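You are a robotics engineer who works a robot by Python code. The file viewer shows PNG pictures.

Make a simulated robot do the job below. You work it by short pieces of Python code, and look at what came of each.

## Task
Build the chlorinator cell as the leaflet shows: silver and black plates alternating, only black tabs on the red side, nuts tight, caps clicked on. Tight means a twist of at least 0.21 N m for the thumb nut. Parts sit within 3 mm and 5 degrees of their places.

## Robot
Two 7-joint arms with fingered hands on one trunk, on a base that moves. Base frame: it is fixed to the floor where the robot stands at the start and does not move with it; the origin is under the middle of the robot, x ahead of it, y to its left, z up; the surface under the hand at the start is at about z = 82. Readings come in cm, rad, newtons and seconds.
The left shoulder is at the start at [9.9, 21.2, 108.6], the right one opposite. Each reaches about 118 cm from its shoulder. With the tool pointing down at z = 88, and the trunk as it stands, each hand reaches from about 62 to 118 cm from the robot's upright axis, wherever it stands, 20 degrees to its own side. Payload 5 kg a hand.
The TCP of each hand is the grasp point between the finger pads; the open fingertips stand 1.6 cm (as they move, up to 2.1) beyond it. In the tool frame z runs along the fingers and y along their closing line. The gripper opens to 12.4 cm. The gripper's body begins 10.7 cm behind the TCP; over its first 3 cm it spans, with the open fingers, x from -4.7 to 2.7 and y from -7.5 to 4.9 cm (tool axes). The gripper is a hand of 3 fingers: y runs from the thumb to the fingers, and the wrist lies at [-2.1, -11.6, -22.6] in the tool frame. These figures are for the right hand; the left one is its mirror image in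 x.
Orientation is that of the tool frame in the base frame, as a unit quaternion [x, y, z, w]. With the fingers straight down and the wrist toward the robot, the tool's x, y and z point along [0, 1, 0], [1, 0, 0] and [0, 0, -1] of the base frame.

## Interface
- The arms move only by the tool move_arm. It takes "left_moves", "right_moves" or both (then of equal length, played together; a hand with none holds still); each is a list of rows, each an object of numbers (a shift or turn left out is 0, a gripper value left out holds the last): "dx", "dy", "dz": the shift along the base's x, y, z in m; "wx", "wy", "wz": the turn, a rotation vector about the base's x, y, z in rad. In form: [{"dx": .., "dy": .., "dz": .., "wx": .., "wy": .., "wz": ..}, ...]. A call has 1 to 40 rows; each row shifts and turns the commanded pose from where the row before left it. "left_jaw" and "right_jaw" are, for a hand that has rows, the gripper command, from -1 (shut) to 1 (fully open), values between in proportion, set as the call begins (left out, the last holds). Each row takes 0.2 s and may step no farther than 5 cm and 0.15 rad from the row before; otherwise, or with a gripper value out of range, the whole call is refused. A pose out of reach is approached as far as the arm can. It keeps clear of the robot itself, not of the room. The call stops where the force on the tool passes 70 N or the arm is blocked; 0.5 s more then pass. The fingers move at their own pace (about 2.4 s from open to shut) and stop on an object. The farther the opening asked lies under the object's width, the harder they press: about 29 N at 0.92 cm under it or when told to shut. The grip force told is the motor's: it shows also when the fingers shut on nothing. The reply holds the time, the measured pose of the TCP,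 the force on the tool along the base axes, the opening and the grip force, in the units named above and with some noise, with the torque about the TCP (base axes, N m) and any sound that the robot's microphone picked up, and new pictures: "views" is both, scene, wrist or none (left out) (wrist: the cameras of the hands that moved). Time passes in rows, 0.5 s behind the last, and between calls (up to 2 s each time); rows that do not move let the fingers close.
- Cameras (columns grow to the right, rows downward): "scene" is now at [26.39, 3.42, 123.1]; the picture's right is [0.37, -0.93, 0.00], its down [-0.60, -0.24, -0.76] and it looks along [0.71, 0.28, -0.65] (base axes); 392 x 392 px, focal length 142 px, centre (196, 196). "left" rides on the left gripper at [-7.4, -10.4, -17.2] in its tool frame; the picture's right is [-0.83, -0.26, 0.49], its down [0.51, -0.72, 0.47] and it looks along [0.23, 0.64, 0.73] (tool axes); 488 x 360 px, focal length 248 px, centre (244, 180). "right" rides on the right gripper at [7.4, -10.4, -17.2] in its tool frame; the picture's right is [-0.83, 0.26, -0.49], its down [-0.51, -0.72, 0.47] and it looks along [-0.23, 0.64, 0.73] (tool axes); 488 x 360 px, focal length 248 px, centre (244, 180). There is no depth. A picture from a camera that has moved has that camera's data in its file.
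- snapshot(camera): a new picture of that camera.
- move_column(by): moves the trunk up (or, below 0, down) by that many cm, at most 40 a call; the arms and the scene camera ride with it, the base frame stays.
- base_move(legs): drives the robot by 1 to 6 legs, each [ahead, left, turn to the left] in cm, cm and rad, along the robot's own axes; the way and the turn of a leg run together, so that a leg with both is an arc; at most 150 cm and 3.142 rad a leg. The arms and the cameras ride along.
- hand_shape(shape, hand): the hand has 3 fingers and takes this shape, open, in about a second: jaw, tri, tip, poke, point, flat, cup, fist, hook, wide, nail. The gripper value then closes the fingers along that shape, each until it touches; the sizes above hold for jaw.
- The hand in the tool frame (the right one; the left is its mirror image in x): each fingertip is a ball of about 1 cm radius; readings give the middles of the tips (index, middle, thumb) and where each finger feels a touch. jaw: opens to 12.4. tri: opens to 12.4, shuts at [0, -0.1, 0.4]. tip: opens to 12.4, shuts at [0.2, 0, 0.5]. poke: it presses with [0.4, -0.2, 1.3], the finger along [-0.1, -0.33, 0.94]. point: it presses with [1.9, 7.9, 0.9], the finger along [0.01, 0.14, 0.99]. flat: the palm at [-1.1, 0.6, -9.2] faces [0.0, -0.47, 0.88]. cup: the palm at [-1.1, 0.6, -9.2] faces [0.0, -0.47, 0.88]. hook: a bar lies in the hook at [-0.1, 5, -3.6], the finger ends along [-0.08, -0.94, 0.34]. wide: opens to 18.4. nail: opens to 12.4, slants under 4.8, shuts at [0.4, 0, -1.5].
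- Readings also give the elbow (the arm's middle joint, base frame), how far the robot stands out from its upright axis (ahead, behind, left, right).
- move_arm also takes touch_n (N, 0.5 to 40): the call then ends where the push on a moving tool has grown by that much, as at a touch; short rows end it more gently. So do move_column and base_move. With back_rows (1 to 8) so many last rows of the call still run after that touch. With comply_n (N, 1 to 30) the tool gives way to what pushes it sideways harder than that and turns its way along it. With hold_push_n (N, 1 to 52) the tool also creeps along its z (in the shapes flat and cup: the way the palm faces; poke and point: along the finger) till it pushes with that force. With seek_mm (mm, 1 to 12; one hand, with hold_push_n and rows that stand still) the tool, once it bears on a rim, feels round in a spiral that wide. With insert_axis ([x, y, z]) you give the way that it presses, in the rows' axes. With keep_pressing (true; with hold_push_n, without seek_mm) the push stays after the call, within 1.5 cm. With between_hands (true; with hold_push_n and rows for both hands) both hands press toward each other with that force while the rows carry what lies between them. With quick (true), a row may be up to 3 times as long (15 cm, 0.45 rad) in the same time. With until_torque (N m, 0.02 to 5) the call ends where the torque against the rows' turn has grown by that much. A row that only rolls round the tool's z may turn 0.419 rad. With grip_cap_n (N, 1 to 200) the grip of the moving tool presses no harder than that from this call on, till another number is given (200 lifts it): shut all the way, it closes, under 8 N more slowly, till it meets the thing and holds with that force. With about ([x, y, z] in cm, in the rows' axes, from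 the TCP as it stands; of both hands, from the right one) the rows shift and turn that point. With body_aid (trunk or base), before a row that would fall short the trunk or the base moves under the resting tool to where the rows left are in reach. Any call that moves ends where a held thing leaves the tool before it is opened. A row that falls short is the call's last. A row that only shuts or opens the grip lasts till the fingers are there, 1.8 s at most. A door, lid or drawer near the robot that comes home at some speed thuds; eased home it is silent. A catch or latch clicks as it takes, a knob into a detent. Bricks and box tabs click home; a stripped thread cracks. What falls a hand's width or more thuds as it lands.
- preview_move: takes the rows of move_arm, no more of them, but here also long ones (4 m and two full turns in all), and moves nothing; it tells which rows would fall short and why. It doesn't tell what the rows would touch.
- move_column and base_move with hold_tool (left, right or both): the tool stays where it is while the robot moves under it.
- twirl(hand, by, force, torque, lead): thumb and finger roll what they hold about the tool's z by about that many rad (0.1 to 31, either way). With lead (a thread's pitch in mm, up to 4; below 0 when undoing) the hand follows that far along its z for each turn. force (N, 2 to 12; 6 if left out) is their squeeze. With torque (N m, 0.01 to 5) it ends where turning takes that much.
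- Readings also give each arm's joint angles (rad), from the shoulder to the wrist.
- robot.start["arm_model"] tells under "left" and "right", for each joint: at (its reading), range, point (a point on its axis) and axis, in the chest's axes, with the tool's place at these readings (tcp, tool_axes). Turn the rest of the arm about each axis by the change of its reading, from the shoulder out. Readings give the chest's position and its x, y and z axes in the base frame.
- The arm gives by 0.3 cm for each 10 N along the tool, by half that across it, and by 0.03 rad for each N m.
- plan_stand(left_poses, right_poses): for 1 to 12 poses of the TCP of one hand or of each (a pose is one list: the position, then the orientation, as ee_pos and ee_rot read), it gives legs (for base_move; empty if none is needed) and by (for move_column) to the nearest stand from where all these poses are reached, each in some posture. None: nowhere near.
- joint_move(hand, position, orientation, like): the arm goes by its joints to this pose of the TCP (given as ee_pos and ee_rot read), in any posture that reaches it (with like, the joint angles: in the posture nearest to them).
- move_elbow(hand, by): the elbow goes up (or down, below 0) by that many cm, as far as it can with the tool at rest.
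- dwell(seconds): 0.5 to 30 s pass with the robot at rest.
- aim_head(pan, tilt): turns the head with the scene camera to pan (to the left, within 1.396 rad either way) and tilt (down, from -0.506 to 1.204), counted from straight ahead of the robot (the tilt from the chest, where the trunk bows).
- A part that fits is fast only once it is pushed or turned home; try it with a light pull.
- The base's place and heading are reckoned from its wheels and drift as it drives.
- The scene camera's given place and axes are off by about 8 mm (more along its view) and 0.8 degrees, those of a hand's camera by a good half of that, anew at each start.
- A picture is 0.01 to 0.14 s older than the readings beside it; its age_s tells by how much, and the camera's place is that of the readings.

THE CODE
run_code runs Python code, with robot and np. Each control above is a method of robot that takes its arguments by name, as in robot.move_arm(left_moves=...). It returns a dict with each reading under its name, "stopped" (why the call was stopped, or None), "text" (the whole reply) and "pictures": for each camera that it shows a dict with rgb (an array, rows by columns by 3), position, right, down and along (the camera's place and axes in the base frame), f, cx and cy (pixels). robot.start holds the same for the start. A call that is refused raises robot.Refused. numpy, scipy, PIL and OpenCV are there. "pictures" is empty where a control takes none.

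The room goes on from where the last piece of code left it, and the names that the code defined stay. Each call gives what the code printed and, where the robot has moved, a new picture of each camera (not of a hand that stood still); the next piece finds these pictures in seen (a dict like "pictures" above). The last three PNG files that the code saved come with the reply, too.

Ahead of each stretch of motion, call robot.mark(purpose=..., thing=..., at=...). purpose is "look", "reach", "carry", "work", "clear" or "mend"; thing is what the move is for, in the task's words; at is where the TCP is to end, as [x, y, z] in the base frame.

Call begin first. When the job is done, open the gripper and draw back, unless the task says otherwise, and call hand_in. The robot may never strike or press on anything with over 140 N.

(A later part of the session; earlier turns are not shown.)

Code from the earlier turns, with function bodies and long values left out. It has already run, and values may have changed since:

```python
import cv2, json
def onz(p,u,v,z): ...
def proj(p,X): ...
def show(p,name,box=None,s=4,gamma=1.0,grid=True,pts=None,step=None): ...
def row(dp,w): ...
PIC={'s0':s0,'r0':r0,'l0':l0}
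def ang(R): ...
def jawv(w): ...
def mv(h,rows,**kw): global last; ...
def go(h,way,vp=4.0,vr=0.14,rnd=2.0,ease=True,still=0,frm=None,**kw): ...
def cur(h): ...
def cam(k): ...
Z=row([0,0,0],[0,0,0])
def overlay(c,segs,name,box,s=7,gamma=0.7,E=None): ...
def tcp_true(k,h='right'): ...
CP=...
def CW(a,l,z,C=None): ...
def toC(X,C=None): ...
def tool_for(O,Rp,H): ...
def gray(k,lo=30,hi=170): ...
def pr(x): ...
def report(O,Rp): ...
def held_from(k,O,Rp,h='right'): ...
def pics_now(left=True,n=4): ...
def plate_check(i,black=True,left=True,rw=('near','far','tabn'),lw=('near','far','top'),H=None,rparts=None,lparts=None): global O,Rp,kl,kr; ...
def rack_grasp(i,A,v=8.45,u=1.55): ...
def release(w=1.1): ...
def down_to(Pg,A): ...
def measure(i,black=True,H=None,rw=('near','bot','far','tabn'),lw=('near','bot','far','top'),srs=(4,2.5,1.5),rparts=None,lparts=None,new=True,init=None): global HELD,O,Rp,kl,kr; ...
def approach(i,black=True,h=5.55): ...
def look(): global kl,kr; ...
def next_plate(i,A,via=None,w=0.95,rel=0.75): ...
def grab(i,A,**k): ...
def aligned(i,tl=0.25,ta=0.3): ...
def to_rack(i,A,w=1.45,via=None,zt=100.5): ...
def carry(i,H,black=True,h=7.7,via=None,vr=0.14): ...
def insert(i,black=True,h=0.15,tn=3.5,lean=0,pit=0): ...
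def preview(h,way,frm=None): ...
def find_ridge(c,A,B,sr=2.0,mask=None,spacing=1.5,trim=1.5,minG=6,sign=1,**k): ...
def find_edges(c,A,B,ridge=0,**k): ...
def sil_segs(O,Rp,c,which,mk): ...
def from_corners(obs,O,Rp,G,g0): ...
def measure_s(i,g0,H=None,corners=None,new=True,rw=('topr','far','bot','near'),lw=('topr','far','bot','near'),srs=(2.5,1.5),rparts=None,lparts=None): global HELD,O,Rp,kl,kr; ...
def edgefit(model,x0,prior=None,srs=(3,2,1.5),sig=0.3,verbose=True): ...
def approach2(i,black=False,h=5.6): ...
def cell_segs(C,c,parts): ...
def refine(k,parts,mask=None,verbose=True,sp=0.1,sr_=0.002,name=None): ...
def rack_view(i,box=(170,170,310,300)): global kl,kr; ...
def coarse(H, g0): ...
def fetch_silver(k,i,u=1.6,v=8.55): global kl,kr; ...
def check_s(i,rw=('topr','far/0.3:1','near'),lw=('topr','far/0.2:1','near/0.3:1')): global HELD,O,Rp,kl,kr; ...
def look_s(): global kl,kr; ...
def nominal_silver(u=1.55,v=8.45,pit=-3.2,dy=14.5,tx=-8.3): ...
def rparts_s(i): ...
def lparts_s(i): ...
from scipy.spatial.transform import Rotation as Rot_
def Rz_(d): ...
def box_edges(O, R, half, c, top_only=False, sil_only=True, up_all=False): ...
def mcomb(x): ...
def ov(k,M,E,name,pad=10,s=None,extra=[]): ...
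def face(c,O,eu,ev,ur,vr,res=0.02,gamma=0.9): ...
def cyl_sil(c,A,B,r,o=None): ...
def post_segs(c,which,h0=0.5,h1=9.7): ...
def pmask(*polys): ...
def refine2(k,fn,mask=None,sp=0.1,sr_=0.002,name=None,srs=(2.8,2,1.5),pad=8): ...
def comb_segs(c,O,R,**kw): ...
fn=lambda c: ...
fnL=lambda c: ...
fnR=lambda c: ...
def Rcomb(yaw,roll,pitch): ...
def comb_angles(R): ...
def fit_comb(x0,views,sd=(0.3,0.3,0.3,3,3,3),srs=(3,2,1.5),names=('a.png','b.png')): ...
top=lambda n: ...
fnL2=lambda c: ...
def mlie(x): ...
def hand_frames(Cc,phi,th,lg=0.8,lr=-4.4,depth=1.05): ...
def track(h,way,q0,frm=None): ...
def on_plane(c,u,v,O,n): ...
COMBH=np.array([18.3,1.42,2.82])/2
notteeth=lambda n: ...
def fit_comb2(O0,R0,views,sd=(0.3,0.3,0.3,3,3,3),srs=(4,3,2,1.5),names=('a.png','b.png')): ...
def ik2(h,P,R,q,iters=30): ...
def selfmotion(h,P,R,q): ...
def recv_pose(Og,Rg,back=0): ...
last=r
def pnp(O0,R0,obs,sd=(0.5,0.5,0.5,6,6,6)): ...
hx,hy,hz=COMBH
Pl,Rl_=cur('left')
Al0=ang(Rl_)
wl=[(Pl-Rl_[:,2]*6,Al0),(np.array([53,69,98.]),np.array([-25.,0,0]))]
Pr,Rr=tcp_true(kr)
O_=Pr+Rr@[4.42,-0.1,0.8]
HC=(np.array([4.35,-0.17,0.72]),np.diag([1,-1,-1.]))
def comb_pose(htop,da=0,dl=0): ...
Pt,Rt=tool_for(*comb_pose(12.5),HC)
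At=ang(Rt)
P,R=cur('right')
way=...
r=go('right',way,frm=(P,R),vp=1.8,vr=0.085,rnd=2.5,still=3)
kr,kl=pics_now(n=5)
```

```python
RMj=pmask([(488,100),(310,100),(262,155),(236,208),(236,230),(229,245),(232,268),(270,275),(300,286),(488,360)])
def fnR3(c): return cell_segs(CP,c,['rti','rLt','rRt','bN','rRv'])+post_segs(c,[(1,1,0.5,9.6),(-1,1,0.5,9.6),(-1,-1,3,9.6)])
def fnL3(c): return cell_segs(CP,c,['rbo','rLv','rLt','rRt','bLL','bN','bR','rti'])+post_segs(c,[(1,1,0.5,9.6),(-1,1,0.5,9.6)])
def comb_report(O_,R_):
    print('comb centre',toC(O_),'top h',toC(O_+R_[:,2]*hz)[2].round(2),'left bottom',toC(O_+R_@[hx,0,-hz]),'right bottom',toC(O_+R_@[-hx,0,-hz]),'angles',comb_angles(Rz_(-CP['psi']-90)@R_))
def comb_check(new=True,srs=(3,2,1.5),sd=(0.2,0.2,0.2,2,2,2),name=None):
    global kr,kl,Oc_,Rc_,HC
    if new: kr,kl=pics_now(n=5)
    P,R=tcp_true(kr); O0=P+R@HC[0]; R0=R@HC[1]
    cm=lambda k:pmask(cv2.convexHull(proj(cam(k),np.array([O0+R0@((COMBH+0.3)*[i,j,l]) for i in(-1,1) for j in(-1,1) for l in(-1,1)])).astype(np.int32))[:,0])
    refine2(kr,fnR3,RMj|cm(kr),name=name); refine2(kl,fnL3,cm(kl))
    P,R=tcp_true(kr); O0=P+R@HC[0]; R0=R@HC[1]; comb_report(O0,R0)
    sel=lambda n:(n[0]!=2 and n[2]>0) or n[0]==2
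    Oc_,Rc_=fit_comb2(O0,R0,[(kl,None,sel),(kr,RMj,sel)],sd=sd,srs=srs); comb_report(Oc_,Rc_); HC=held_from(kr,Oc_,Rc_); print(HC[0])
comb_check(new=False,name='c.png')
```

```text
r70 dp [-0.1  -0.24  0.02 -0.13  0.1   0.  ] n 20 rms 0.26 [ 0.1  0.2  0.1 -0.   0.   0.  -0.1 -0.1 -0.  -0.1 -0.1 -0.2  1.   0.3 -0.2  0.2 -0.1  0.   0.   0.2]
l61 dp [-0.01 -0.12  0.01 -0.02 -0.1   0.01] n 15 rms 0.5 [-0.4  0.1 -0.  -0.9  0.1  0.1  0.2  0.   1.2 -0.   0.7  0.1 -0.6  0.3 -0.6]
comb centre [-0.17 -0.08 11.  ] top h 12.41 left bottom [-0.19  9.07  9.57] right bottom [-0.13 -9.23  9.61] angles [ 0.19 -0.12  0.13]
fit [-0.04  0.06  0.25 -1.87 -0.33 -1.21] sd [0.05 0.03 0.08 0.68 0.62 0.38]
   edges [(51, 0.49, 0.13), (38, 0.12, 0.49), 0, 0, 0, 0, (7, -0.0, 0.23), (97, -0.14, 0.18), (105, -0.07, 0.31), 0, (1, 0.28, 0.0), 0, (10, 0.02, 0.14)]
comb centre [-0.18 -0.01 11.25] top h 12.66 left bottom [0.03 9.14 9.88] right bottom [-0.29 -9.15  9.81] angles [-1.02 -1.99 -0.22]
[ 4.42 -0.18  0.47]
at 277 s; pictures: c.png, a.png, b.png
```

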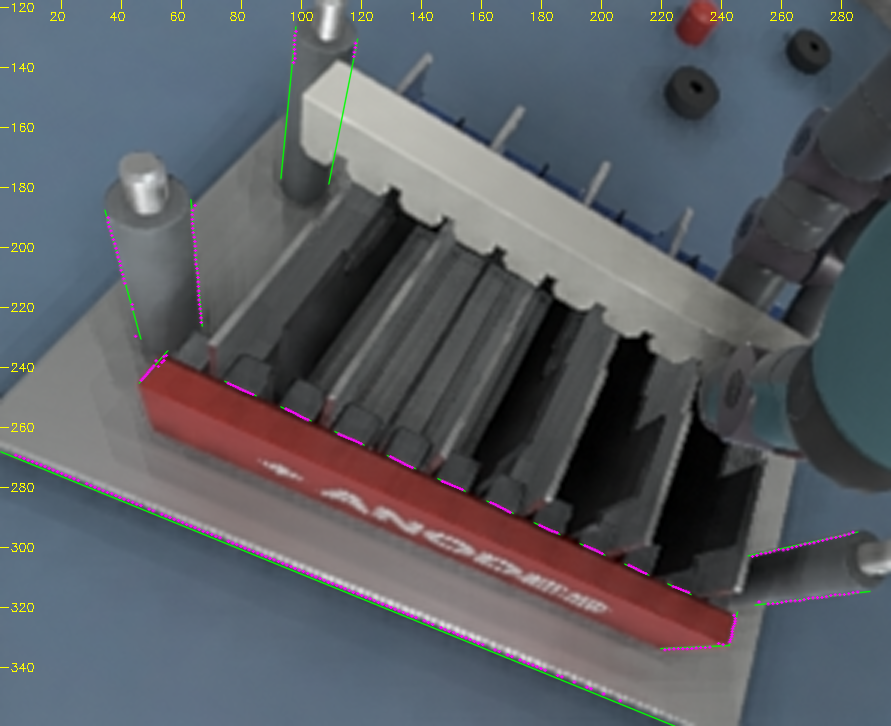

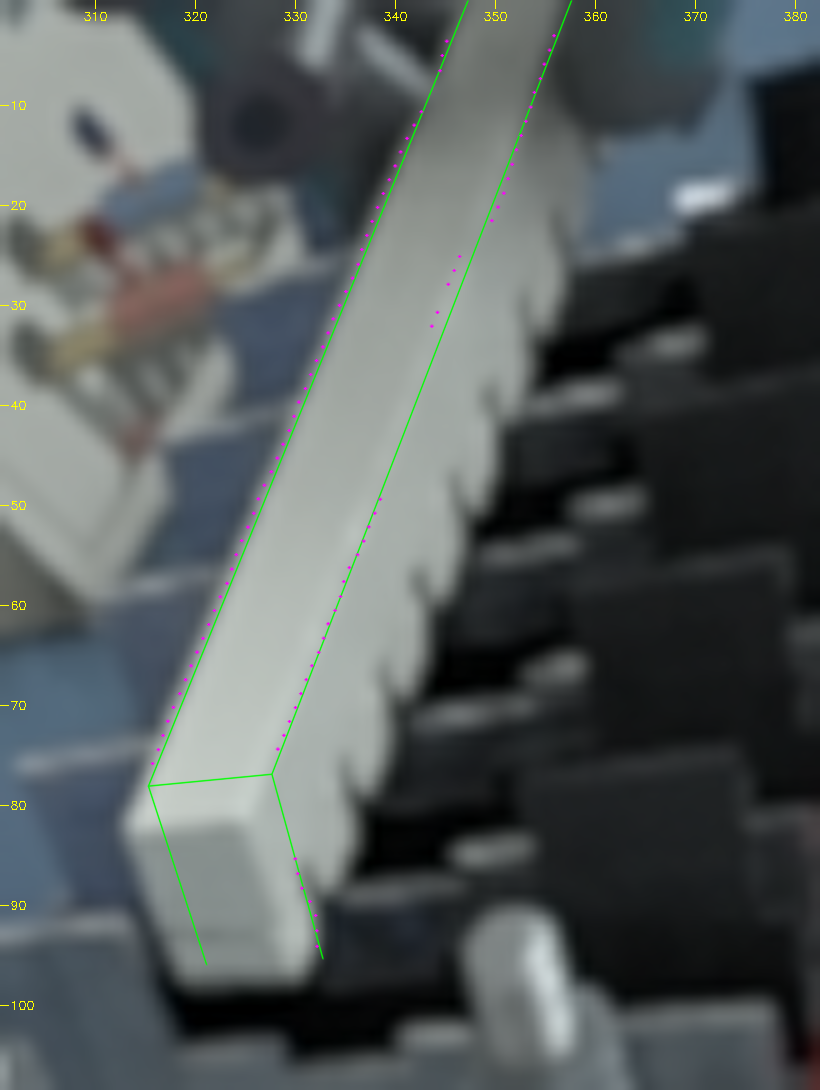

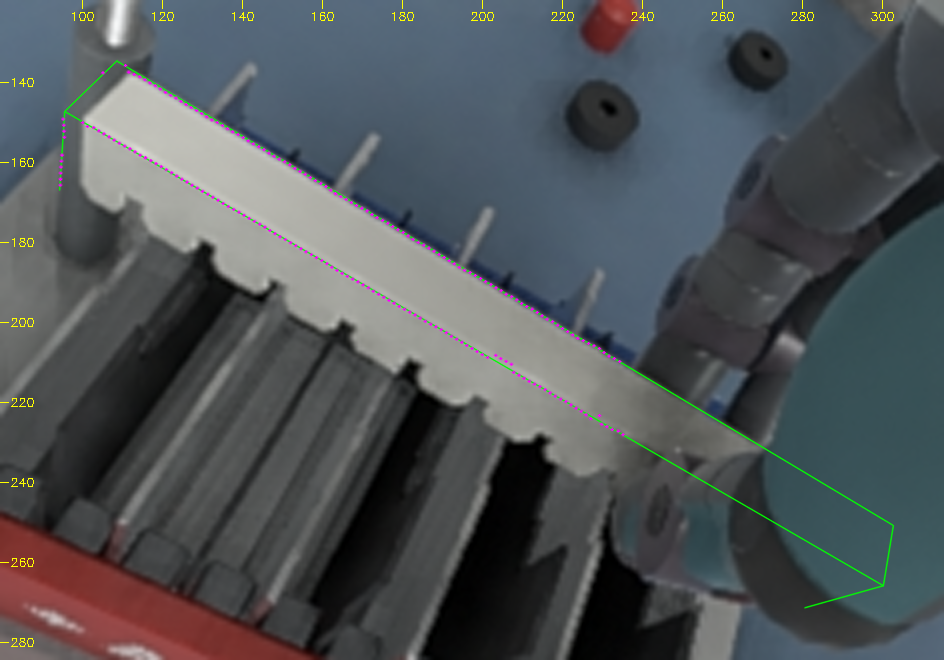

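```python
O1,R1=pnp(Oc_,Rc_,[(kl,(hx,-hy,hz),(313,81.7)),(kl,(hx,hy,hz),(324.6,81)),(kr,(hx,-hy,hz),(112.5,137.5)),(kr,(hx,hy,hz),(100.3,149.3))],sd=(0.4,0.15,0.4,3,6,3))
comb_report(O1,R1); HC=held_from(kr,O1,R1); comb_check(new=False,srs=(2.5,2,1.5))
```

```text
pnp [ 0.31 -0.05 -0.13  0.35  3.23 -0.96] [ 0.5  0.4  0.8  0.1  0.4 -0.4  0.  -0.3]
comb centre [ 0.09 -0.18 11.12] top h 12.53 left bottom [0.46 8.88 9.24] right bottom [-0.2  -9.38 10.19] angles [-1.99 -1.67  2.98]
r70 dp [-0.09 -0.24  0.02 -0.11  0.12  0.01] n 20 rms 0.26 [ 0.1  0.2  0.1 -0.   0.   0.  -0.1 -0.1 -0.  -0.1 -0.2 -0.2  1.   0.3 -0.3  0.2 -0.2  0.   0.   0.2]
l61 dp [-0.01 -0.12  0.01 -0.02 -0.1   0.01] n 15 rms 0.5 [-0.4  0.1 -0.  -0.9  0.1  0.1  0.2  0.   1.2 -0.   0.7  0.1 -0.6  0.3 -0.6]
comb centre [ 0.09 -0.18 11.12] top h 12.53 left bottom [0.46 8.88 9.24] right bottom [-0.2  -9.38 10.19] angles [-1.98 -1.65  2.96]
fit [ 0.01  0.06 -0.26 -2.41 -1.13 -0.36] sd [0.04 0.02 0.07 0.44 0.44 0.26]
   edges [(54, 0.48, 0.12), (43, 0.03, 0.5), 0, (6, -0.12, 0.22), 0, (10, -0.27, 0.25), (8, -0.08, 0.24), (94, -0.08, 0.14), (104, -0.19, 0.32), 0, (10, 0.01, 0.03), 0, (11, 0.03, 0.28)]
comb centre [ 0.12 -0.13 10.86] top h 12.27 left bottom [0.59 8.96 9.17] right bottom [-0.16 -9.31  9.74] angles [-2.24 -4.08  1.82]
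[4.3  0.11 0.86]
at 277 s; pictures: a.png, b.png
```

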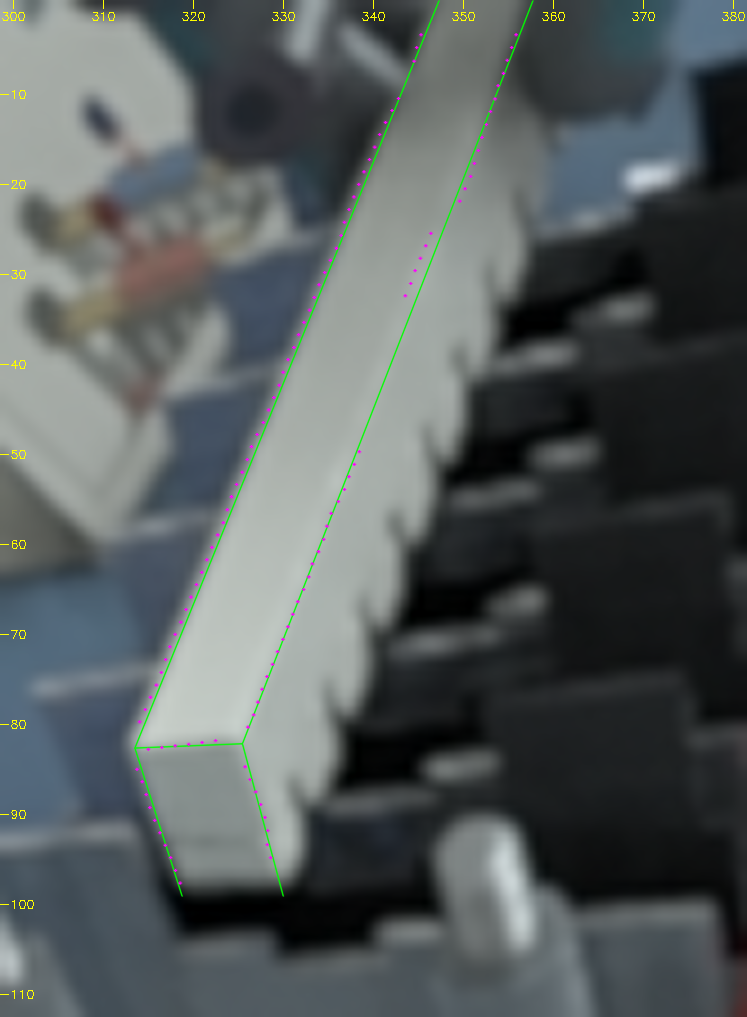

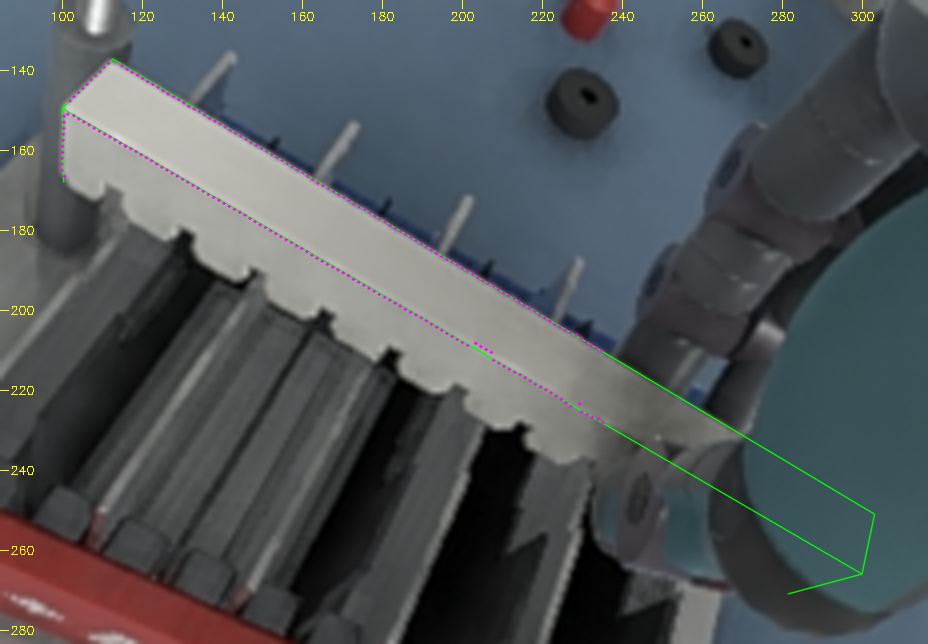

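```python
c52=cam('l52')
for uv in [(288,136),(310,122),(335,108),(359.5,92),(386,76),(414,60)]: print(toC(onz(c52,*uv,CP['z0']+9.68)),end=' ')
print()
for uv in [(142,136),(173,153),(202,171),(229,187)]: print(toC(onz(cam(kr),*uv,CP['z0']+9.68)),end=' ')
segs=[]
for i in range(1,12):
    l=(i-6)*1.6; s=1 if i%2 else -1
    segs+=[(CW(s*2.2,l,9.68),CW(s*4.64,l,9.68)),(CW(-0.75,l,6.75),CW(0.75,l,6.75),(255,0,255))]
overlay(c52,segs,'a.png',(270,40,488,220),5,0.6)
c60=cam('r63'); overlay(c60,segs,'b.png',(150,95,245,215),9,0.6)
print(last['right_fingertips'])
```

```text
[4.5  8.02 9.68] [4.58 4.89 9.68] [4.39 1.65 9.68] [ 4.52 -1.52  9.68] [ 4.49 -4.68  9.68] [ 4.34 -7.76  9.68] 
[4.47 8.05 9.68] [4.62 4.91 9.68] [4.54 1.68 9.68] [ 4.55 -1.47  9.68] [[0.78, 1.28, 0.54], [-1.63, 1.27, 0.49], [0.07, -1.65, 0.41]]
at 277 s; pictures: a.png, b.png
```

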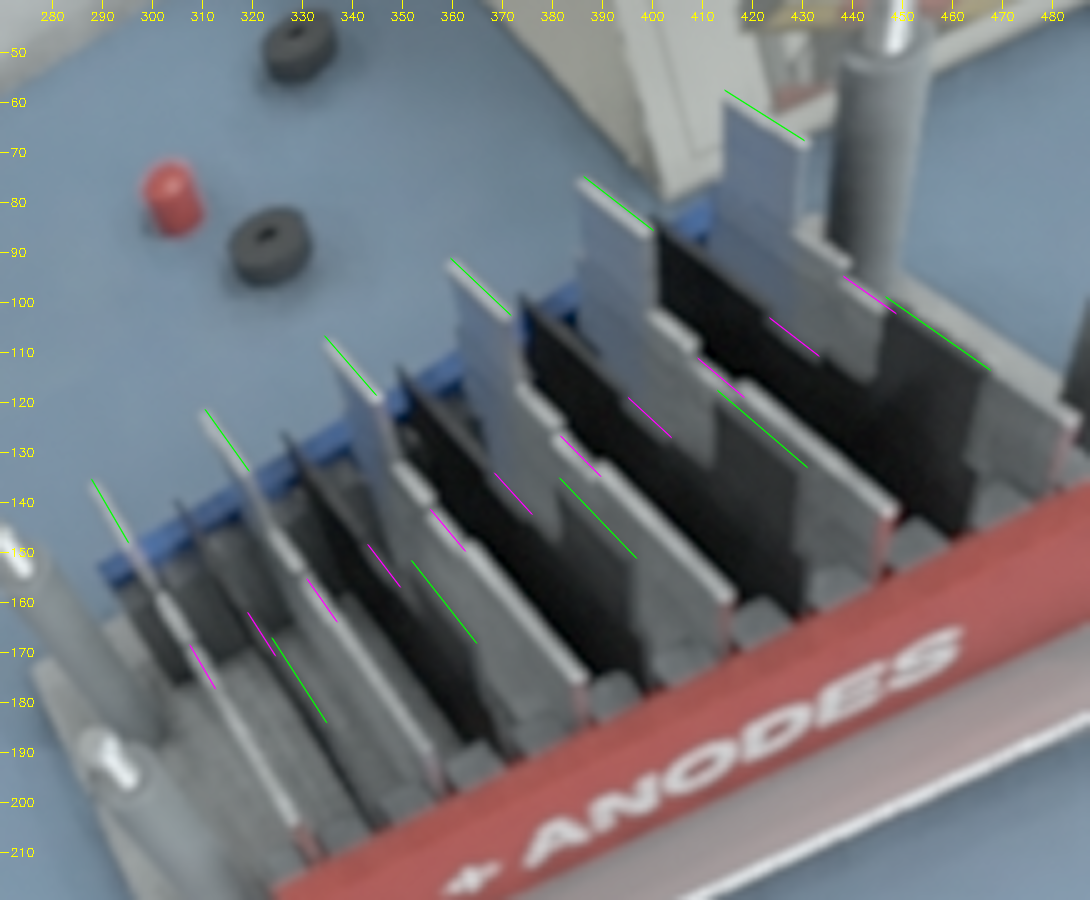

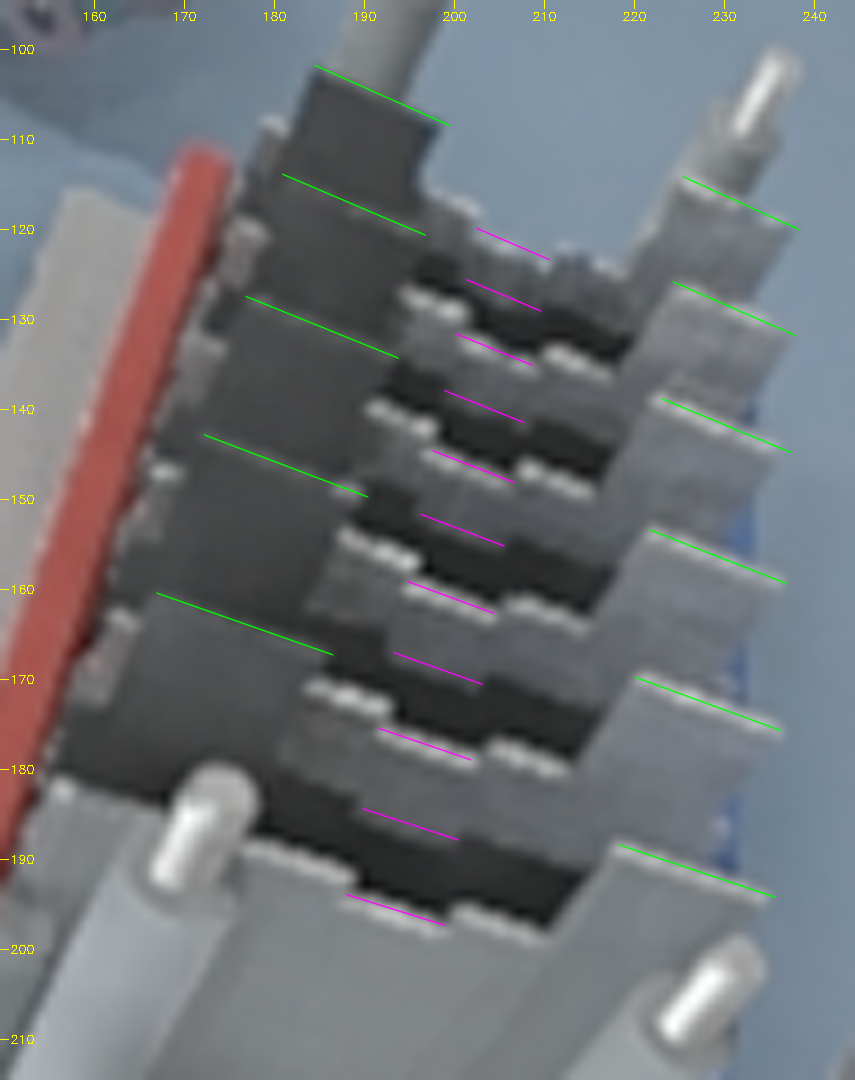

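```python
P,R=tcp_true(kr); P1,R1=tool_for(*comb_pose(11.8),HC); Pt,Rt=tool_for(*comb_pose(10.45),HC); print(P1-P,ang(R1)-ang(R))
r=go('right',[(P1,ang(R1))],frm=(P,R),vp=0.4,vr=0.03,ease=False)
r=mv('right',[row((Pt-P1)/4,[0,0,0])]*4+[Z]*2,touch_n=3); print(r.get('right_touch'),r['right_fingertips'])
comb_check(srs=(3.5,2.5,1.5))
```

```text
[ 0.06  0.14 -0.62] [2.24 1.99 4.  ]
t=278.1 right P=[65.08 38.68 94.24] ang=[25.03  1.84  4.16] F=[ 1.6  0.3 -0.8] T=[-0.02 -0.02 -0.05] open=0.77 grip=13.7 stop=None
   > right joints allow a turn about the tool's z of: [1.047, -2.269]
t=279.5 right P=[65.1  38.72 92.9 ] ang=[25.03  1.84  4.16] F=[ 0.3  0.2 -1. ] T=[0.02 0.   0.01] open=0.77 grip=13.9 stop=None
   > right joints allow a turn about the tool's z of: [1.047, -2.269]
[[0.97, 0.63, 0.53], [-1.52, 0.58, 0.52], [0.03, -0.89, 0.43]] [[0.78, 1.28, 0.54], [-1.63, 1.27, 0.49], [-0.03, -1.69, 0.38]]
r71 dp [-0.17 -0.07 -0.05 -0.06  0.09  0.1 ] n 20 rms 0.27 [-0.   0.1  0.1 -0.   0.   0.  -0.1  0.  -0.1 -0.1 -0.1  0.   1.   0.1 -0.2  0.5 -0.1  0.1 -0.2  0.2]
l62 dp [-0.01 -0.13  0.   -0.03 -0.09  0.03] n 15 rms 0.45 [-0.4  0.1 -0.  -1.   0.1  0.2  0.1  0.  -0.2  0.6  0.8  0.2 -0.6  0.3 -0.6]
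comb centre [-0.04  0.03  9.09] top h 10.5 left bottom [-0.04  9.18  7.67] right bottom [-0.05 -9.12  7.69] angles [-0.02  0.32  0.06]
fit [ 0.05  0.03 -0.12 -0.58 -0.59  0.91] sd [0.01 0.01 0.03 0.42 0.22 0.1 ]
   edges [(61, 0.33, 0.28), (57, -0.19, 0.52), 0, (6, 0.04, 0.16), (2, -0.26, 0.24), (10, -0.44, 0.64), (8, 0.16, 0.32), (94, 0.0, 0.13), (101, -0.07, 0.36), 0, (10, 0.07, 0.15), 0, (10, 0.04, 0.15)]
comb centre [0.02 0.04 8.98] top h 10.39 left bottom [-0.12  9.2   7.65] right bottom [ 0.17 -9.1   7.48] angles [ 0.89 -0.26 -0.53]
[4.3  0.18 0.97]
at 280 s; pictures: scene, right, a.png, b.png
```

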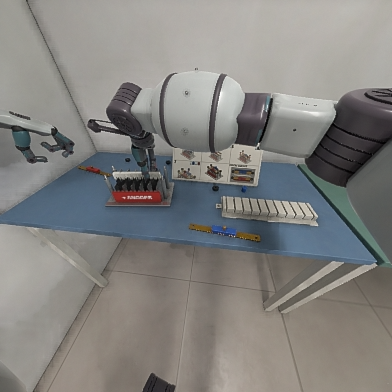

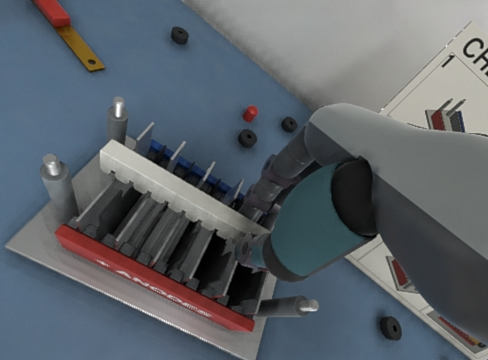

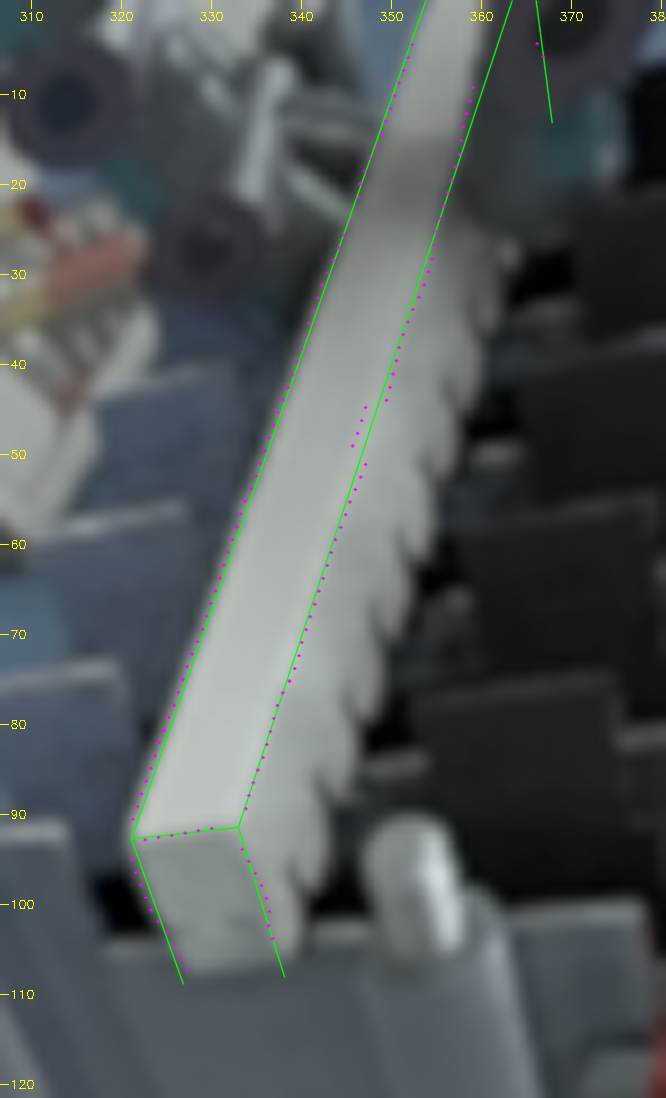

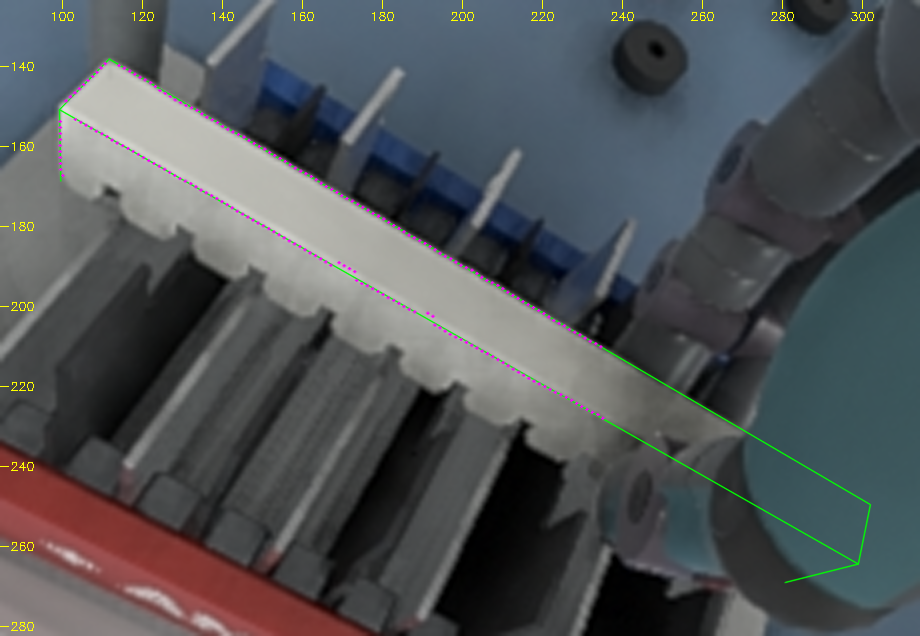

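```python
P,R=tcp_true(kr); w=np.array([0,0,-np.radians(0.45)]); d0=np.cross(w,P-Oc_)
rows=[row(d0+[0,0,-0.15],w)]+[row([0,0,-0.2],[0,0,0])]*8
r=mv('right',rows,touch_n=3); print(r.get('right_touch'),r['right_fingertips'])
comb_check(srs=(3.5,2.5,1.5))
```

```text
t=281.9 right P=[65.01 38.69 91.66] ang=[24.53  1.72  4.1 ] F=[ 0.5 -0.5 -0.4] T=[ 0.01 -0.03 -0.06] open=0.77 grip=13.7 stop=stopped in row 9 (right hand): the force on the tool changed by as much as was asked; the commanded pose now lies on the row's line, as far along as the tool got
   > right joints allow a turn about the tool's z of: [1.047, -2.269]
   > stopped in row 9 (right hand): the force on the tool changed by as much as was asked; the commanded pose now lies on the row's line, as far along as the tool got
[[0.95, 0.58, 0.59], [-1.51, 0.46, 0.58], [0.04, -0.96, 0.38]] [[0.78, 1.28, 0.54], [-1.63, 1.27, 0.49], [-0.03, -1.69, 0.38]]
r72 dp [-0.12 -0.09  0.13 -0.07  0.1   0.07] n 20 rms 0.28 [-0.1  0.1  0.1  0.1  0.   0.  -0.  -0.1 -0.1 -0.2 -0.1 -0.   1.1  0.3 -0.2  0.2 -0.1  0.2 -0.1  0.3]
l63 dp [-0.   -0.11  0.02 -0.02 -0.09 -0.  ] n 14 rms 0.41 [-0.4  0.1  0.  -0.9  0.1  0.1  0.1  0.   0.   0.7  0.2 -0.6  0.3 -0.6]
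comb centre [0.09 0.06 7.65] top h 9.06 left bottom [0.05 9.22 6.31] right bottom [ 0.15 -9.08  6.16] angles [ 0.32 -0.39 -0.48]
fit [-0.02 -0.03  0.04  0.43  0.17  0.03] sd [0.01 0.01 0.01 0.42 0.1  0.08]
   edges [(66, 0.4, 0.37), (58, -0.08, 0.35), (3, -0.06, 0.08), (6, 0.13, 0.17), (5, -0.81, 0.67), (9, 0.02, 0.32), (7, 0.27, 0.28), (95, -0.1, 0.13), (103, -0.03, 0.11), 0, (10, 0.13, 0.12), 0, (11, 0.12, 0.22)]
comb centre [0.06 0.04 7.68] top h 9.09 left bottom [0.   9.2  6.32] right bottom [ 0.12 -9.1   6.22] angles [ 0.35  0.03 -0.3 ]
[4.28 0.14 0.94]
at 282 s; pictures: scene, right, a.png, b.png
```

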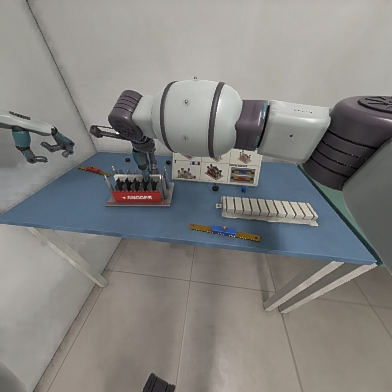

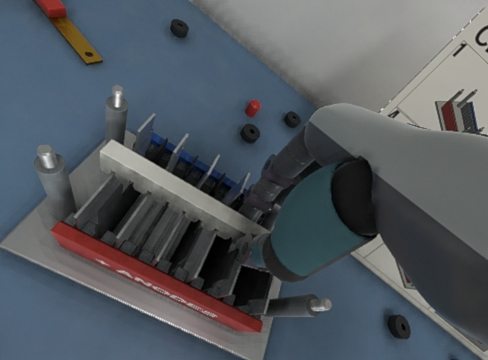

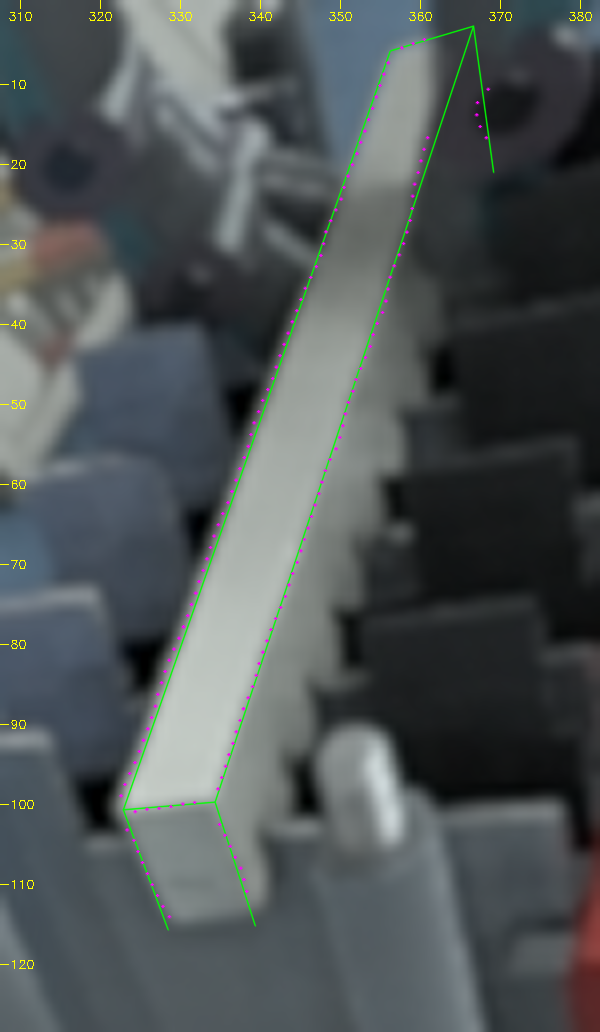

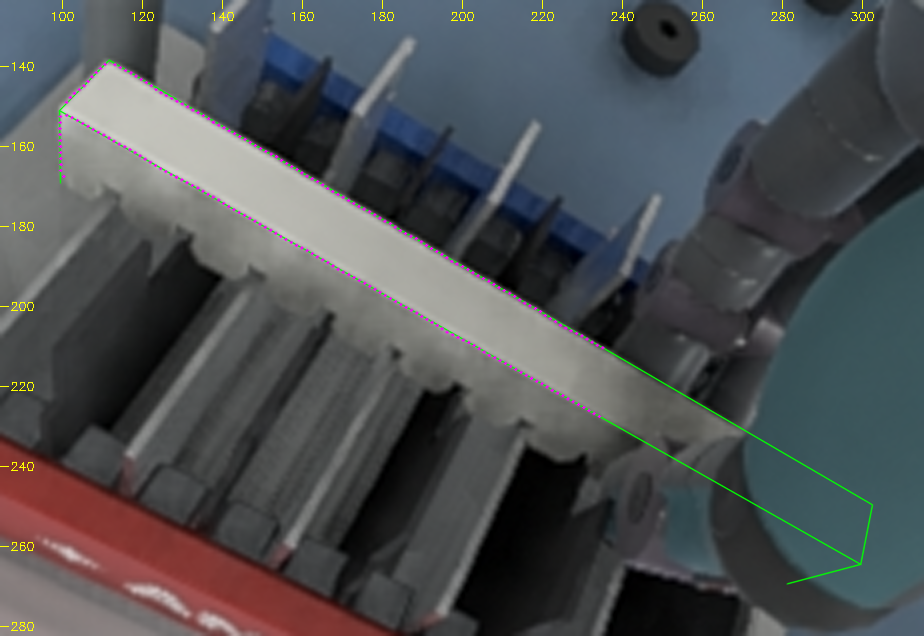

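```python
P,R=cur('right'); robot.mark(purpose='clear',thing='comb',at=[float(v_) for v_ in P+[0,0,3]])
r=mv('right',[Z],jaw=jawv(2.1)); print(r.get('right_touch'))
r=mv('right',[row([0,0,0.6],[0,0,0]),row([0,0,1.2],[0,0,0]),row([0,0,0.8],[0,0,0]),row([0,0,0.2],[0,0,0]),Z,Z]); print(r.get('right_touch'))
kr,kl=pics_now(n=5)
P,R=tcp_true(kr); HC=held_from(kr,*comb_pose(8.7)); comb_check(new=False,srs=(3.5,2.5,1.5),sd=(0.15,0.15,0.4,2,2,1))
```

```text
t=283.4 right P=[64.97 38.65 91.7 ] ang=[24.27  1.81  4.17] F=[ 0.8 -0.7  1.3] T=[ 0.04 -0.03 -0.07] open=2.37 grip=6.9 stop=None
   > right joints allow a turn about the tool's z of: [1.047, -2.269]
[[0.96, 2.29, 1.63], [-0.63, 4.11, -0.85], None]
t=284.5 right P=[64.98 38.77 93.09] ang=[24.53  1.82  4.17] F=[0.  0.6 0.9] T=[ 0.01 -0.01  0.05] open=2.14 grip=0.0 stop=stopped in row 4 (right hand): the held thing left the tool; the commanded pose is now the measured one
   > right joints allow a turn about the tool's z of: [1.047, -2.269]
   > stopped in row 4 (right hand): the held thing left the tool; the commanded pose is now the measured one
None
r73 dp [-0.17 -0.12  0.11 -0.06  0.09  0.05] n 20 rms 0.28 [ 0.   0.   0.   0.   0.  -0.1 -0.1 -0.1 -0.1 -0.  -0.1  0.   1.1  0.2 -0.2  0.1 -0.   0.2 -0.2  0.4]
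l64 dp [-0.04 -0.1   0.06  0.01 -0.04  0.03] n 16 rms 0.45 [-0.5  0.1 -0.  -0.8  0.2  0.2  0.2  0.1 -0.3  0.3  0.1  1.1  0.2 -0.6  0.3 -0.5]
comb centre [-0.24 -0.04  7.38] top h 8.79 left bottom [-0.25  9.11  5.97] right bottom [-0.23 -9.19  5.98] angles [0.05 0.11 0.02]
fit [ 0.05 -0.13  0.73 -2.8   5.18  2.19] sd [0.05 0.02 0.1  0.6  0.67 0.31]
   edges [(25, -0.48, 0.73), (32, 0.3, 0.64), 0, (2, 0.2, 0.4), 0, 0, (7, -0.05, 0.65), (22, 0.27, 0.65), (30, -0.28, 0.62), 0, (5, 0.57, 0.61), 0, (5, 0.19, 0.37)]
comb centre [-0.24 -0.18  8.12] top h 9.52 left bottom [-0.51  8.8   5.88] right bottom [ 0.16 -9.41  7.55] angles [ 2.36 -2.58  5.25]
[ 4.02 -0.11  1.87]
at 285 s; pictures: scene, right, a.png, b.png
```

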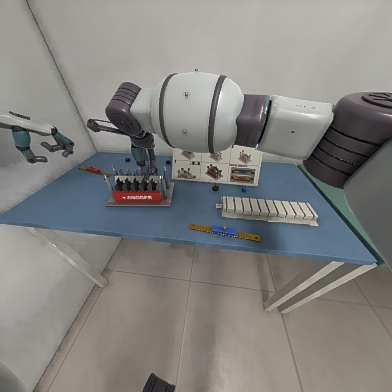

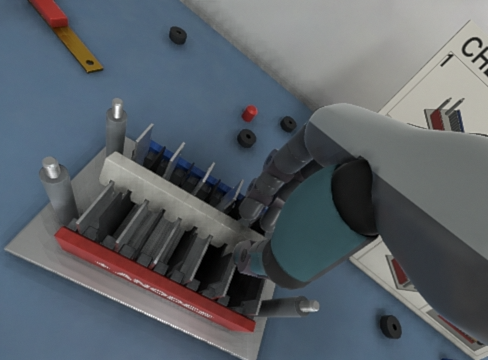

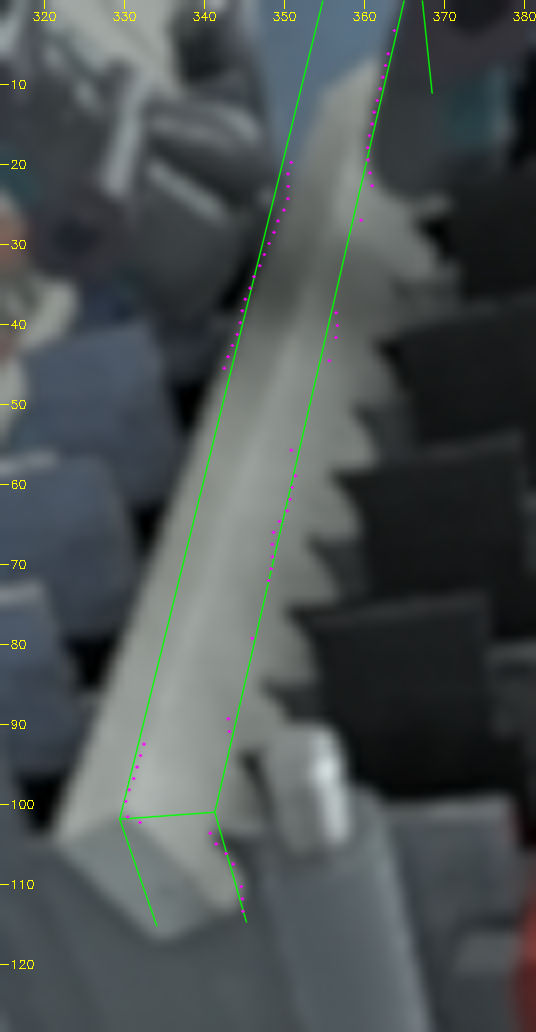

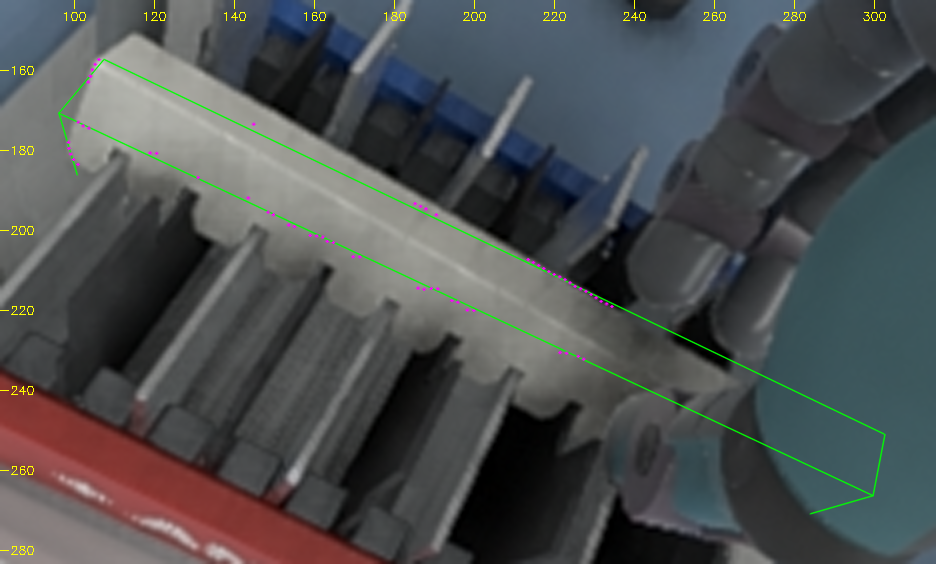

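```python
O0,R0=comb_pose(8.8); R0=R0@Rot_.from_euler('x',32,degrees=True).as_matrix()
O1,R1=pnp(O0,R0,[(kl,(hx,-hy,hz),(320.8,104.5)),(kl,(hx,hy,hz),(330.5,100.5)),(kr,(hx,-hy,hz),(115,150.7)),(kr,(hx,hy,hz),(106,157.5)),(kl,(-hx,-hy,hz),(354.5,11))],sd=(1,1,1,20,3,3))
comb_report(O1,R1)
sel=lambda n:(n[0]!=2 and n[2]>0) or n[0]==2
Oc_,Rc_=fit_comb2(O1,R1,[(kl,pmask([(355,0),(380,0),(380,30),(358,26)]),sel),(kr,RMj,sel)],sd=(0.2,0.2,0.2,5,2,2),srs=(2.5,2,1.5)); comb_report(Oc_,Rc_)
for nm,p in [('near top',(hy,hz)),('far top',(-hy,hz)),('near low',(hy,hz-1.8)),('far low',(-hy,hz-1.8))]: print(nm,[toC(Oc_+Rc_@[l_,*p]) for l_ in (-8,0,8)])
overlay(cam(kl),segs,'c.png',(285,0,420,150),8,0.6)
```

```text
pnp [-0.01 -0.06 -0.07 -6.88 -0.05  0.42] [ 0.8  0.2 -0.   0.   0.6 -0.3 -0.3 -0.1 -0.   0. ]
comb centre [-0.03 -0.05  7.32] top h 8.6 left bottom [-0.69  9.1   6.08] right bottom [-0.58 -9.2   6.01] angles [ 0.46 25.12 -0.27]
fit [ 0.    0.01 -0.03 -0.34  0.09 -0.41] sd [0.04 0.02 0.08 0.5  0.38 0.49]
   edges [(65, 0.22, 0.28), (55, 0.48, 0.25), 0, (4, -0.07, 0.11), 0, (11, -0.08, 0.09), (11, 0.16, 0.3), (91, -0.32, 0.18), (84, -0.05, 0.12), 0, (7, 0.03, 0.04), 0, (15, 0.06, 0.31)]
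comb centre [-0.02 -0.04  7.29] top h 8.57 left bottom [-0.62  9.11  6.01] right bottom [-0.61 -9.19  6.01] angles [ 0.   24.78  0.01]
near top [array([-0.08, -8.04,  8.87]), array([-0.08, -0.04,  8.87]), array([-0.08,  7.96,  8.87])]
far top [array([ 1.21, -8.04,  8.28]), array([ 1.21, -0.04,  8.28]), array([1.21, 7.96, 8.28])]
near low [array([-0.83, -8.04,  7.24]), array([-0.83, -0.04,  7.24]), array([-0.83,  7.96,  7.24])]
far low [array([ 0.46, -8.04,  6.64]), array([ 0.46, -0.04,  6.64]), array([0.46, 7.96, 6.64])]
at 285 s; pictures: a.png, b.png, c.png
```

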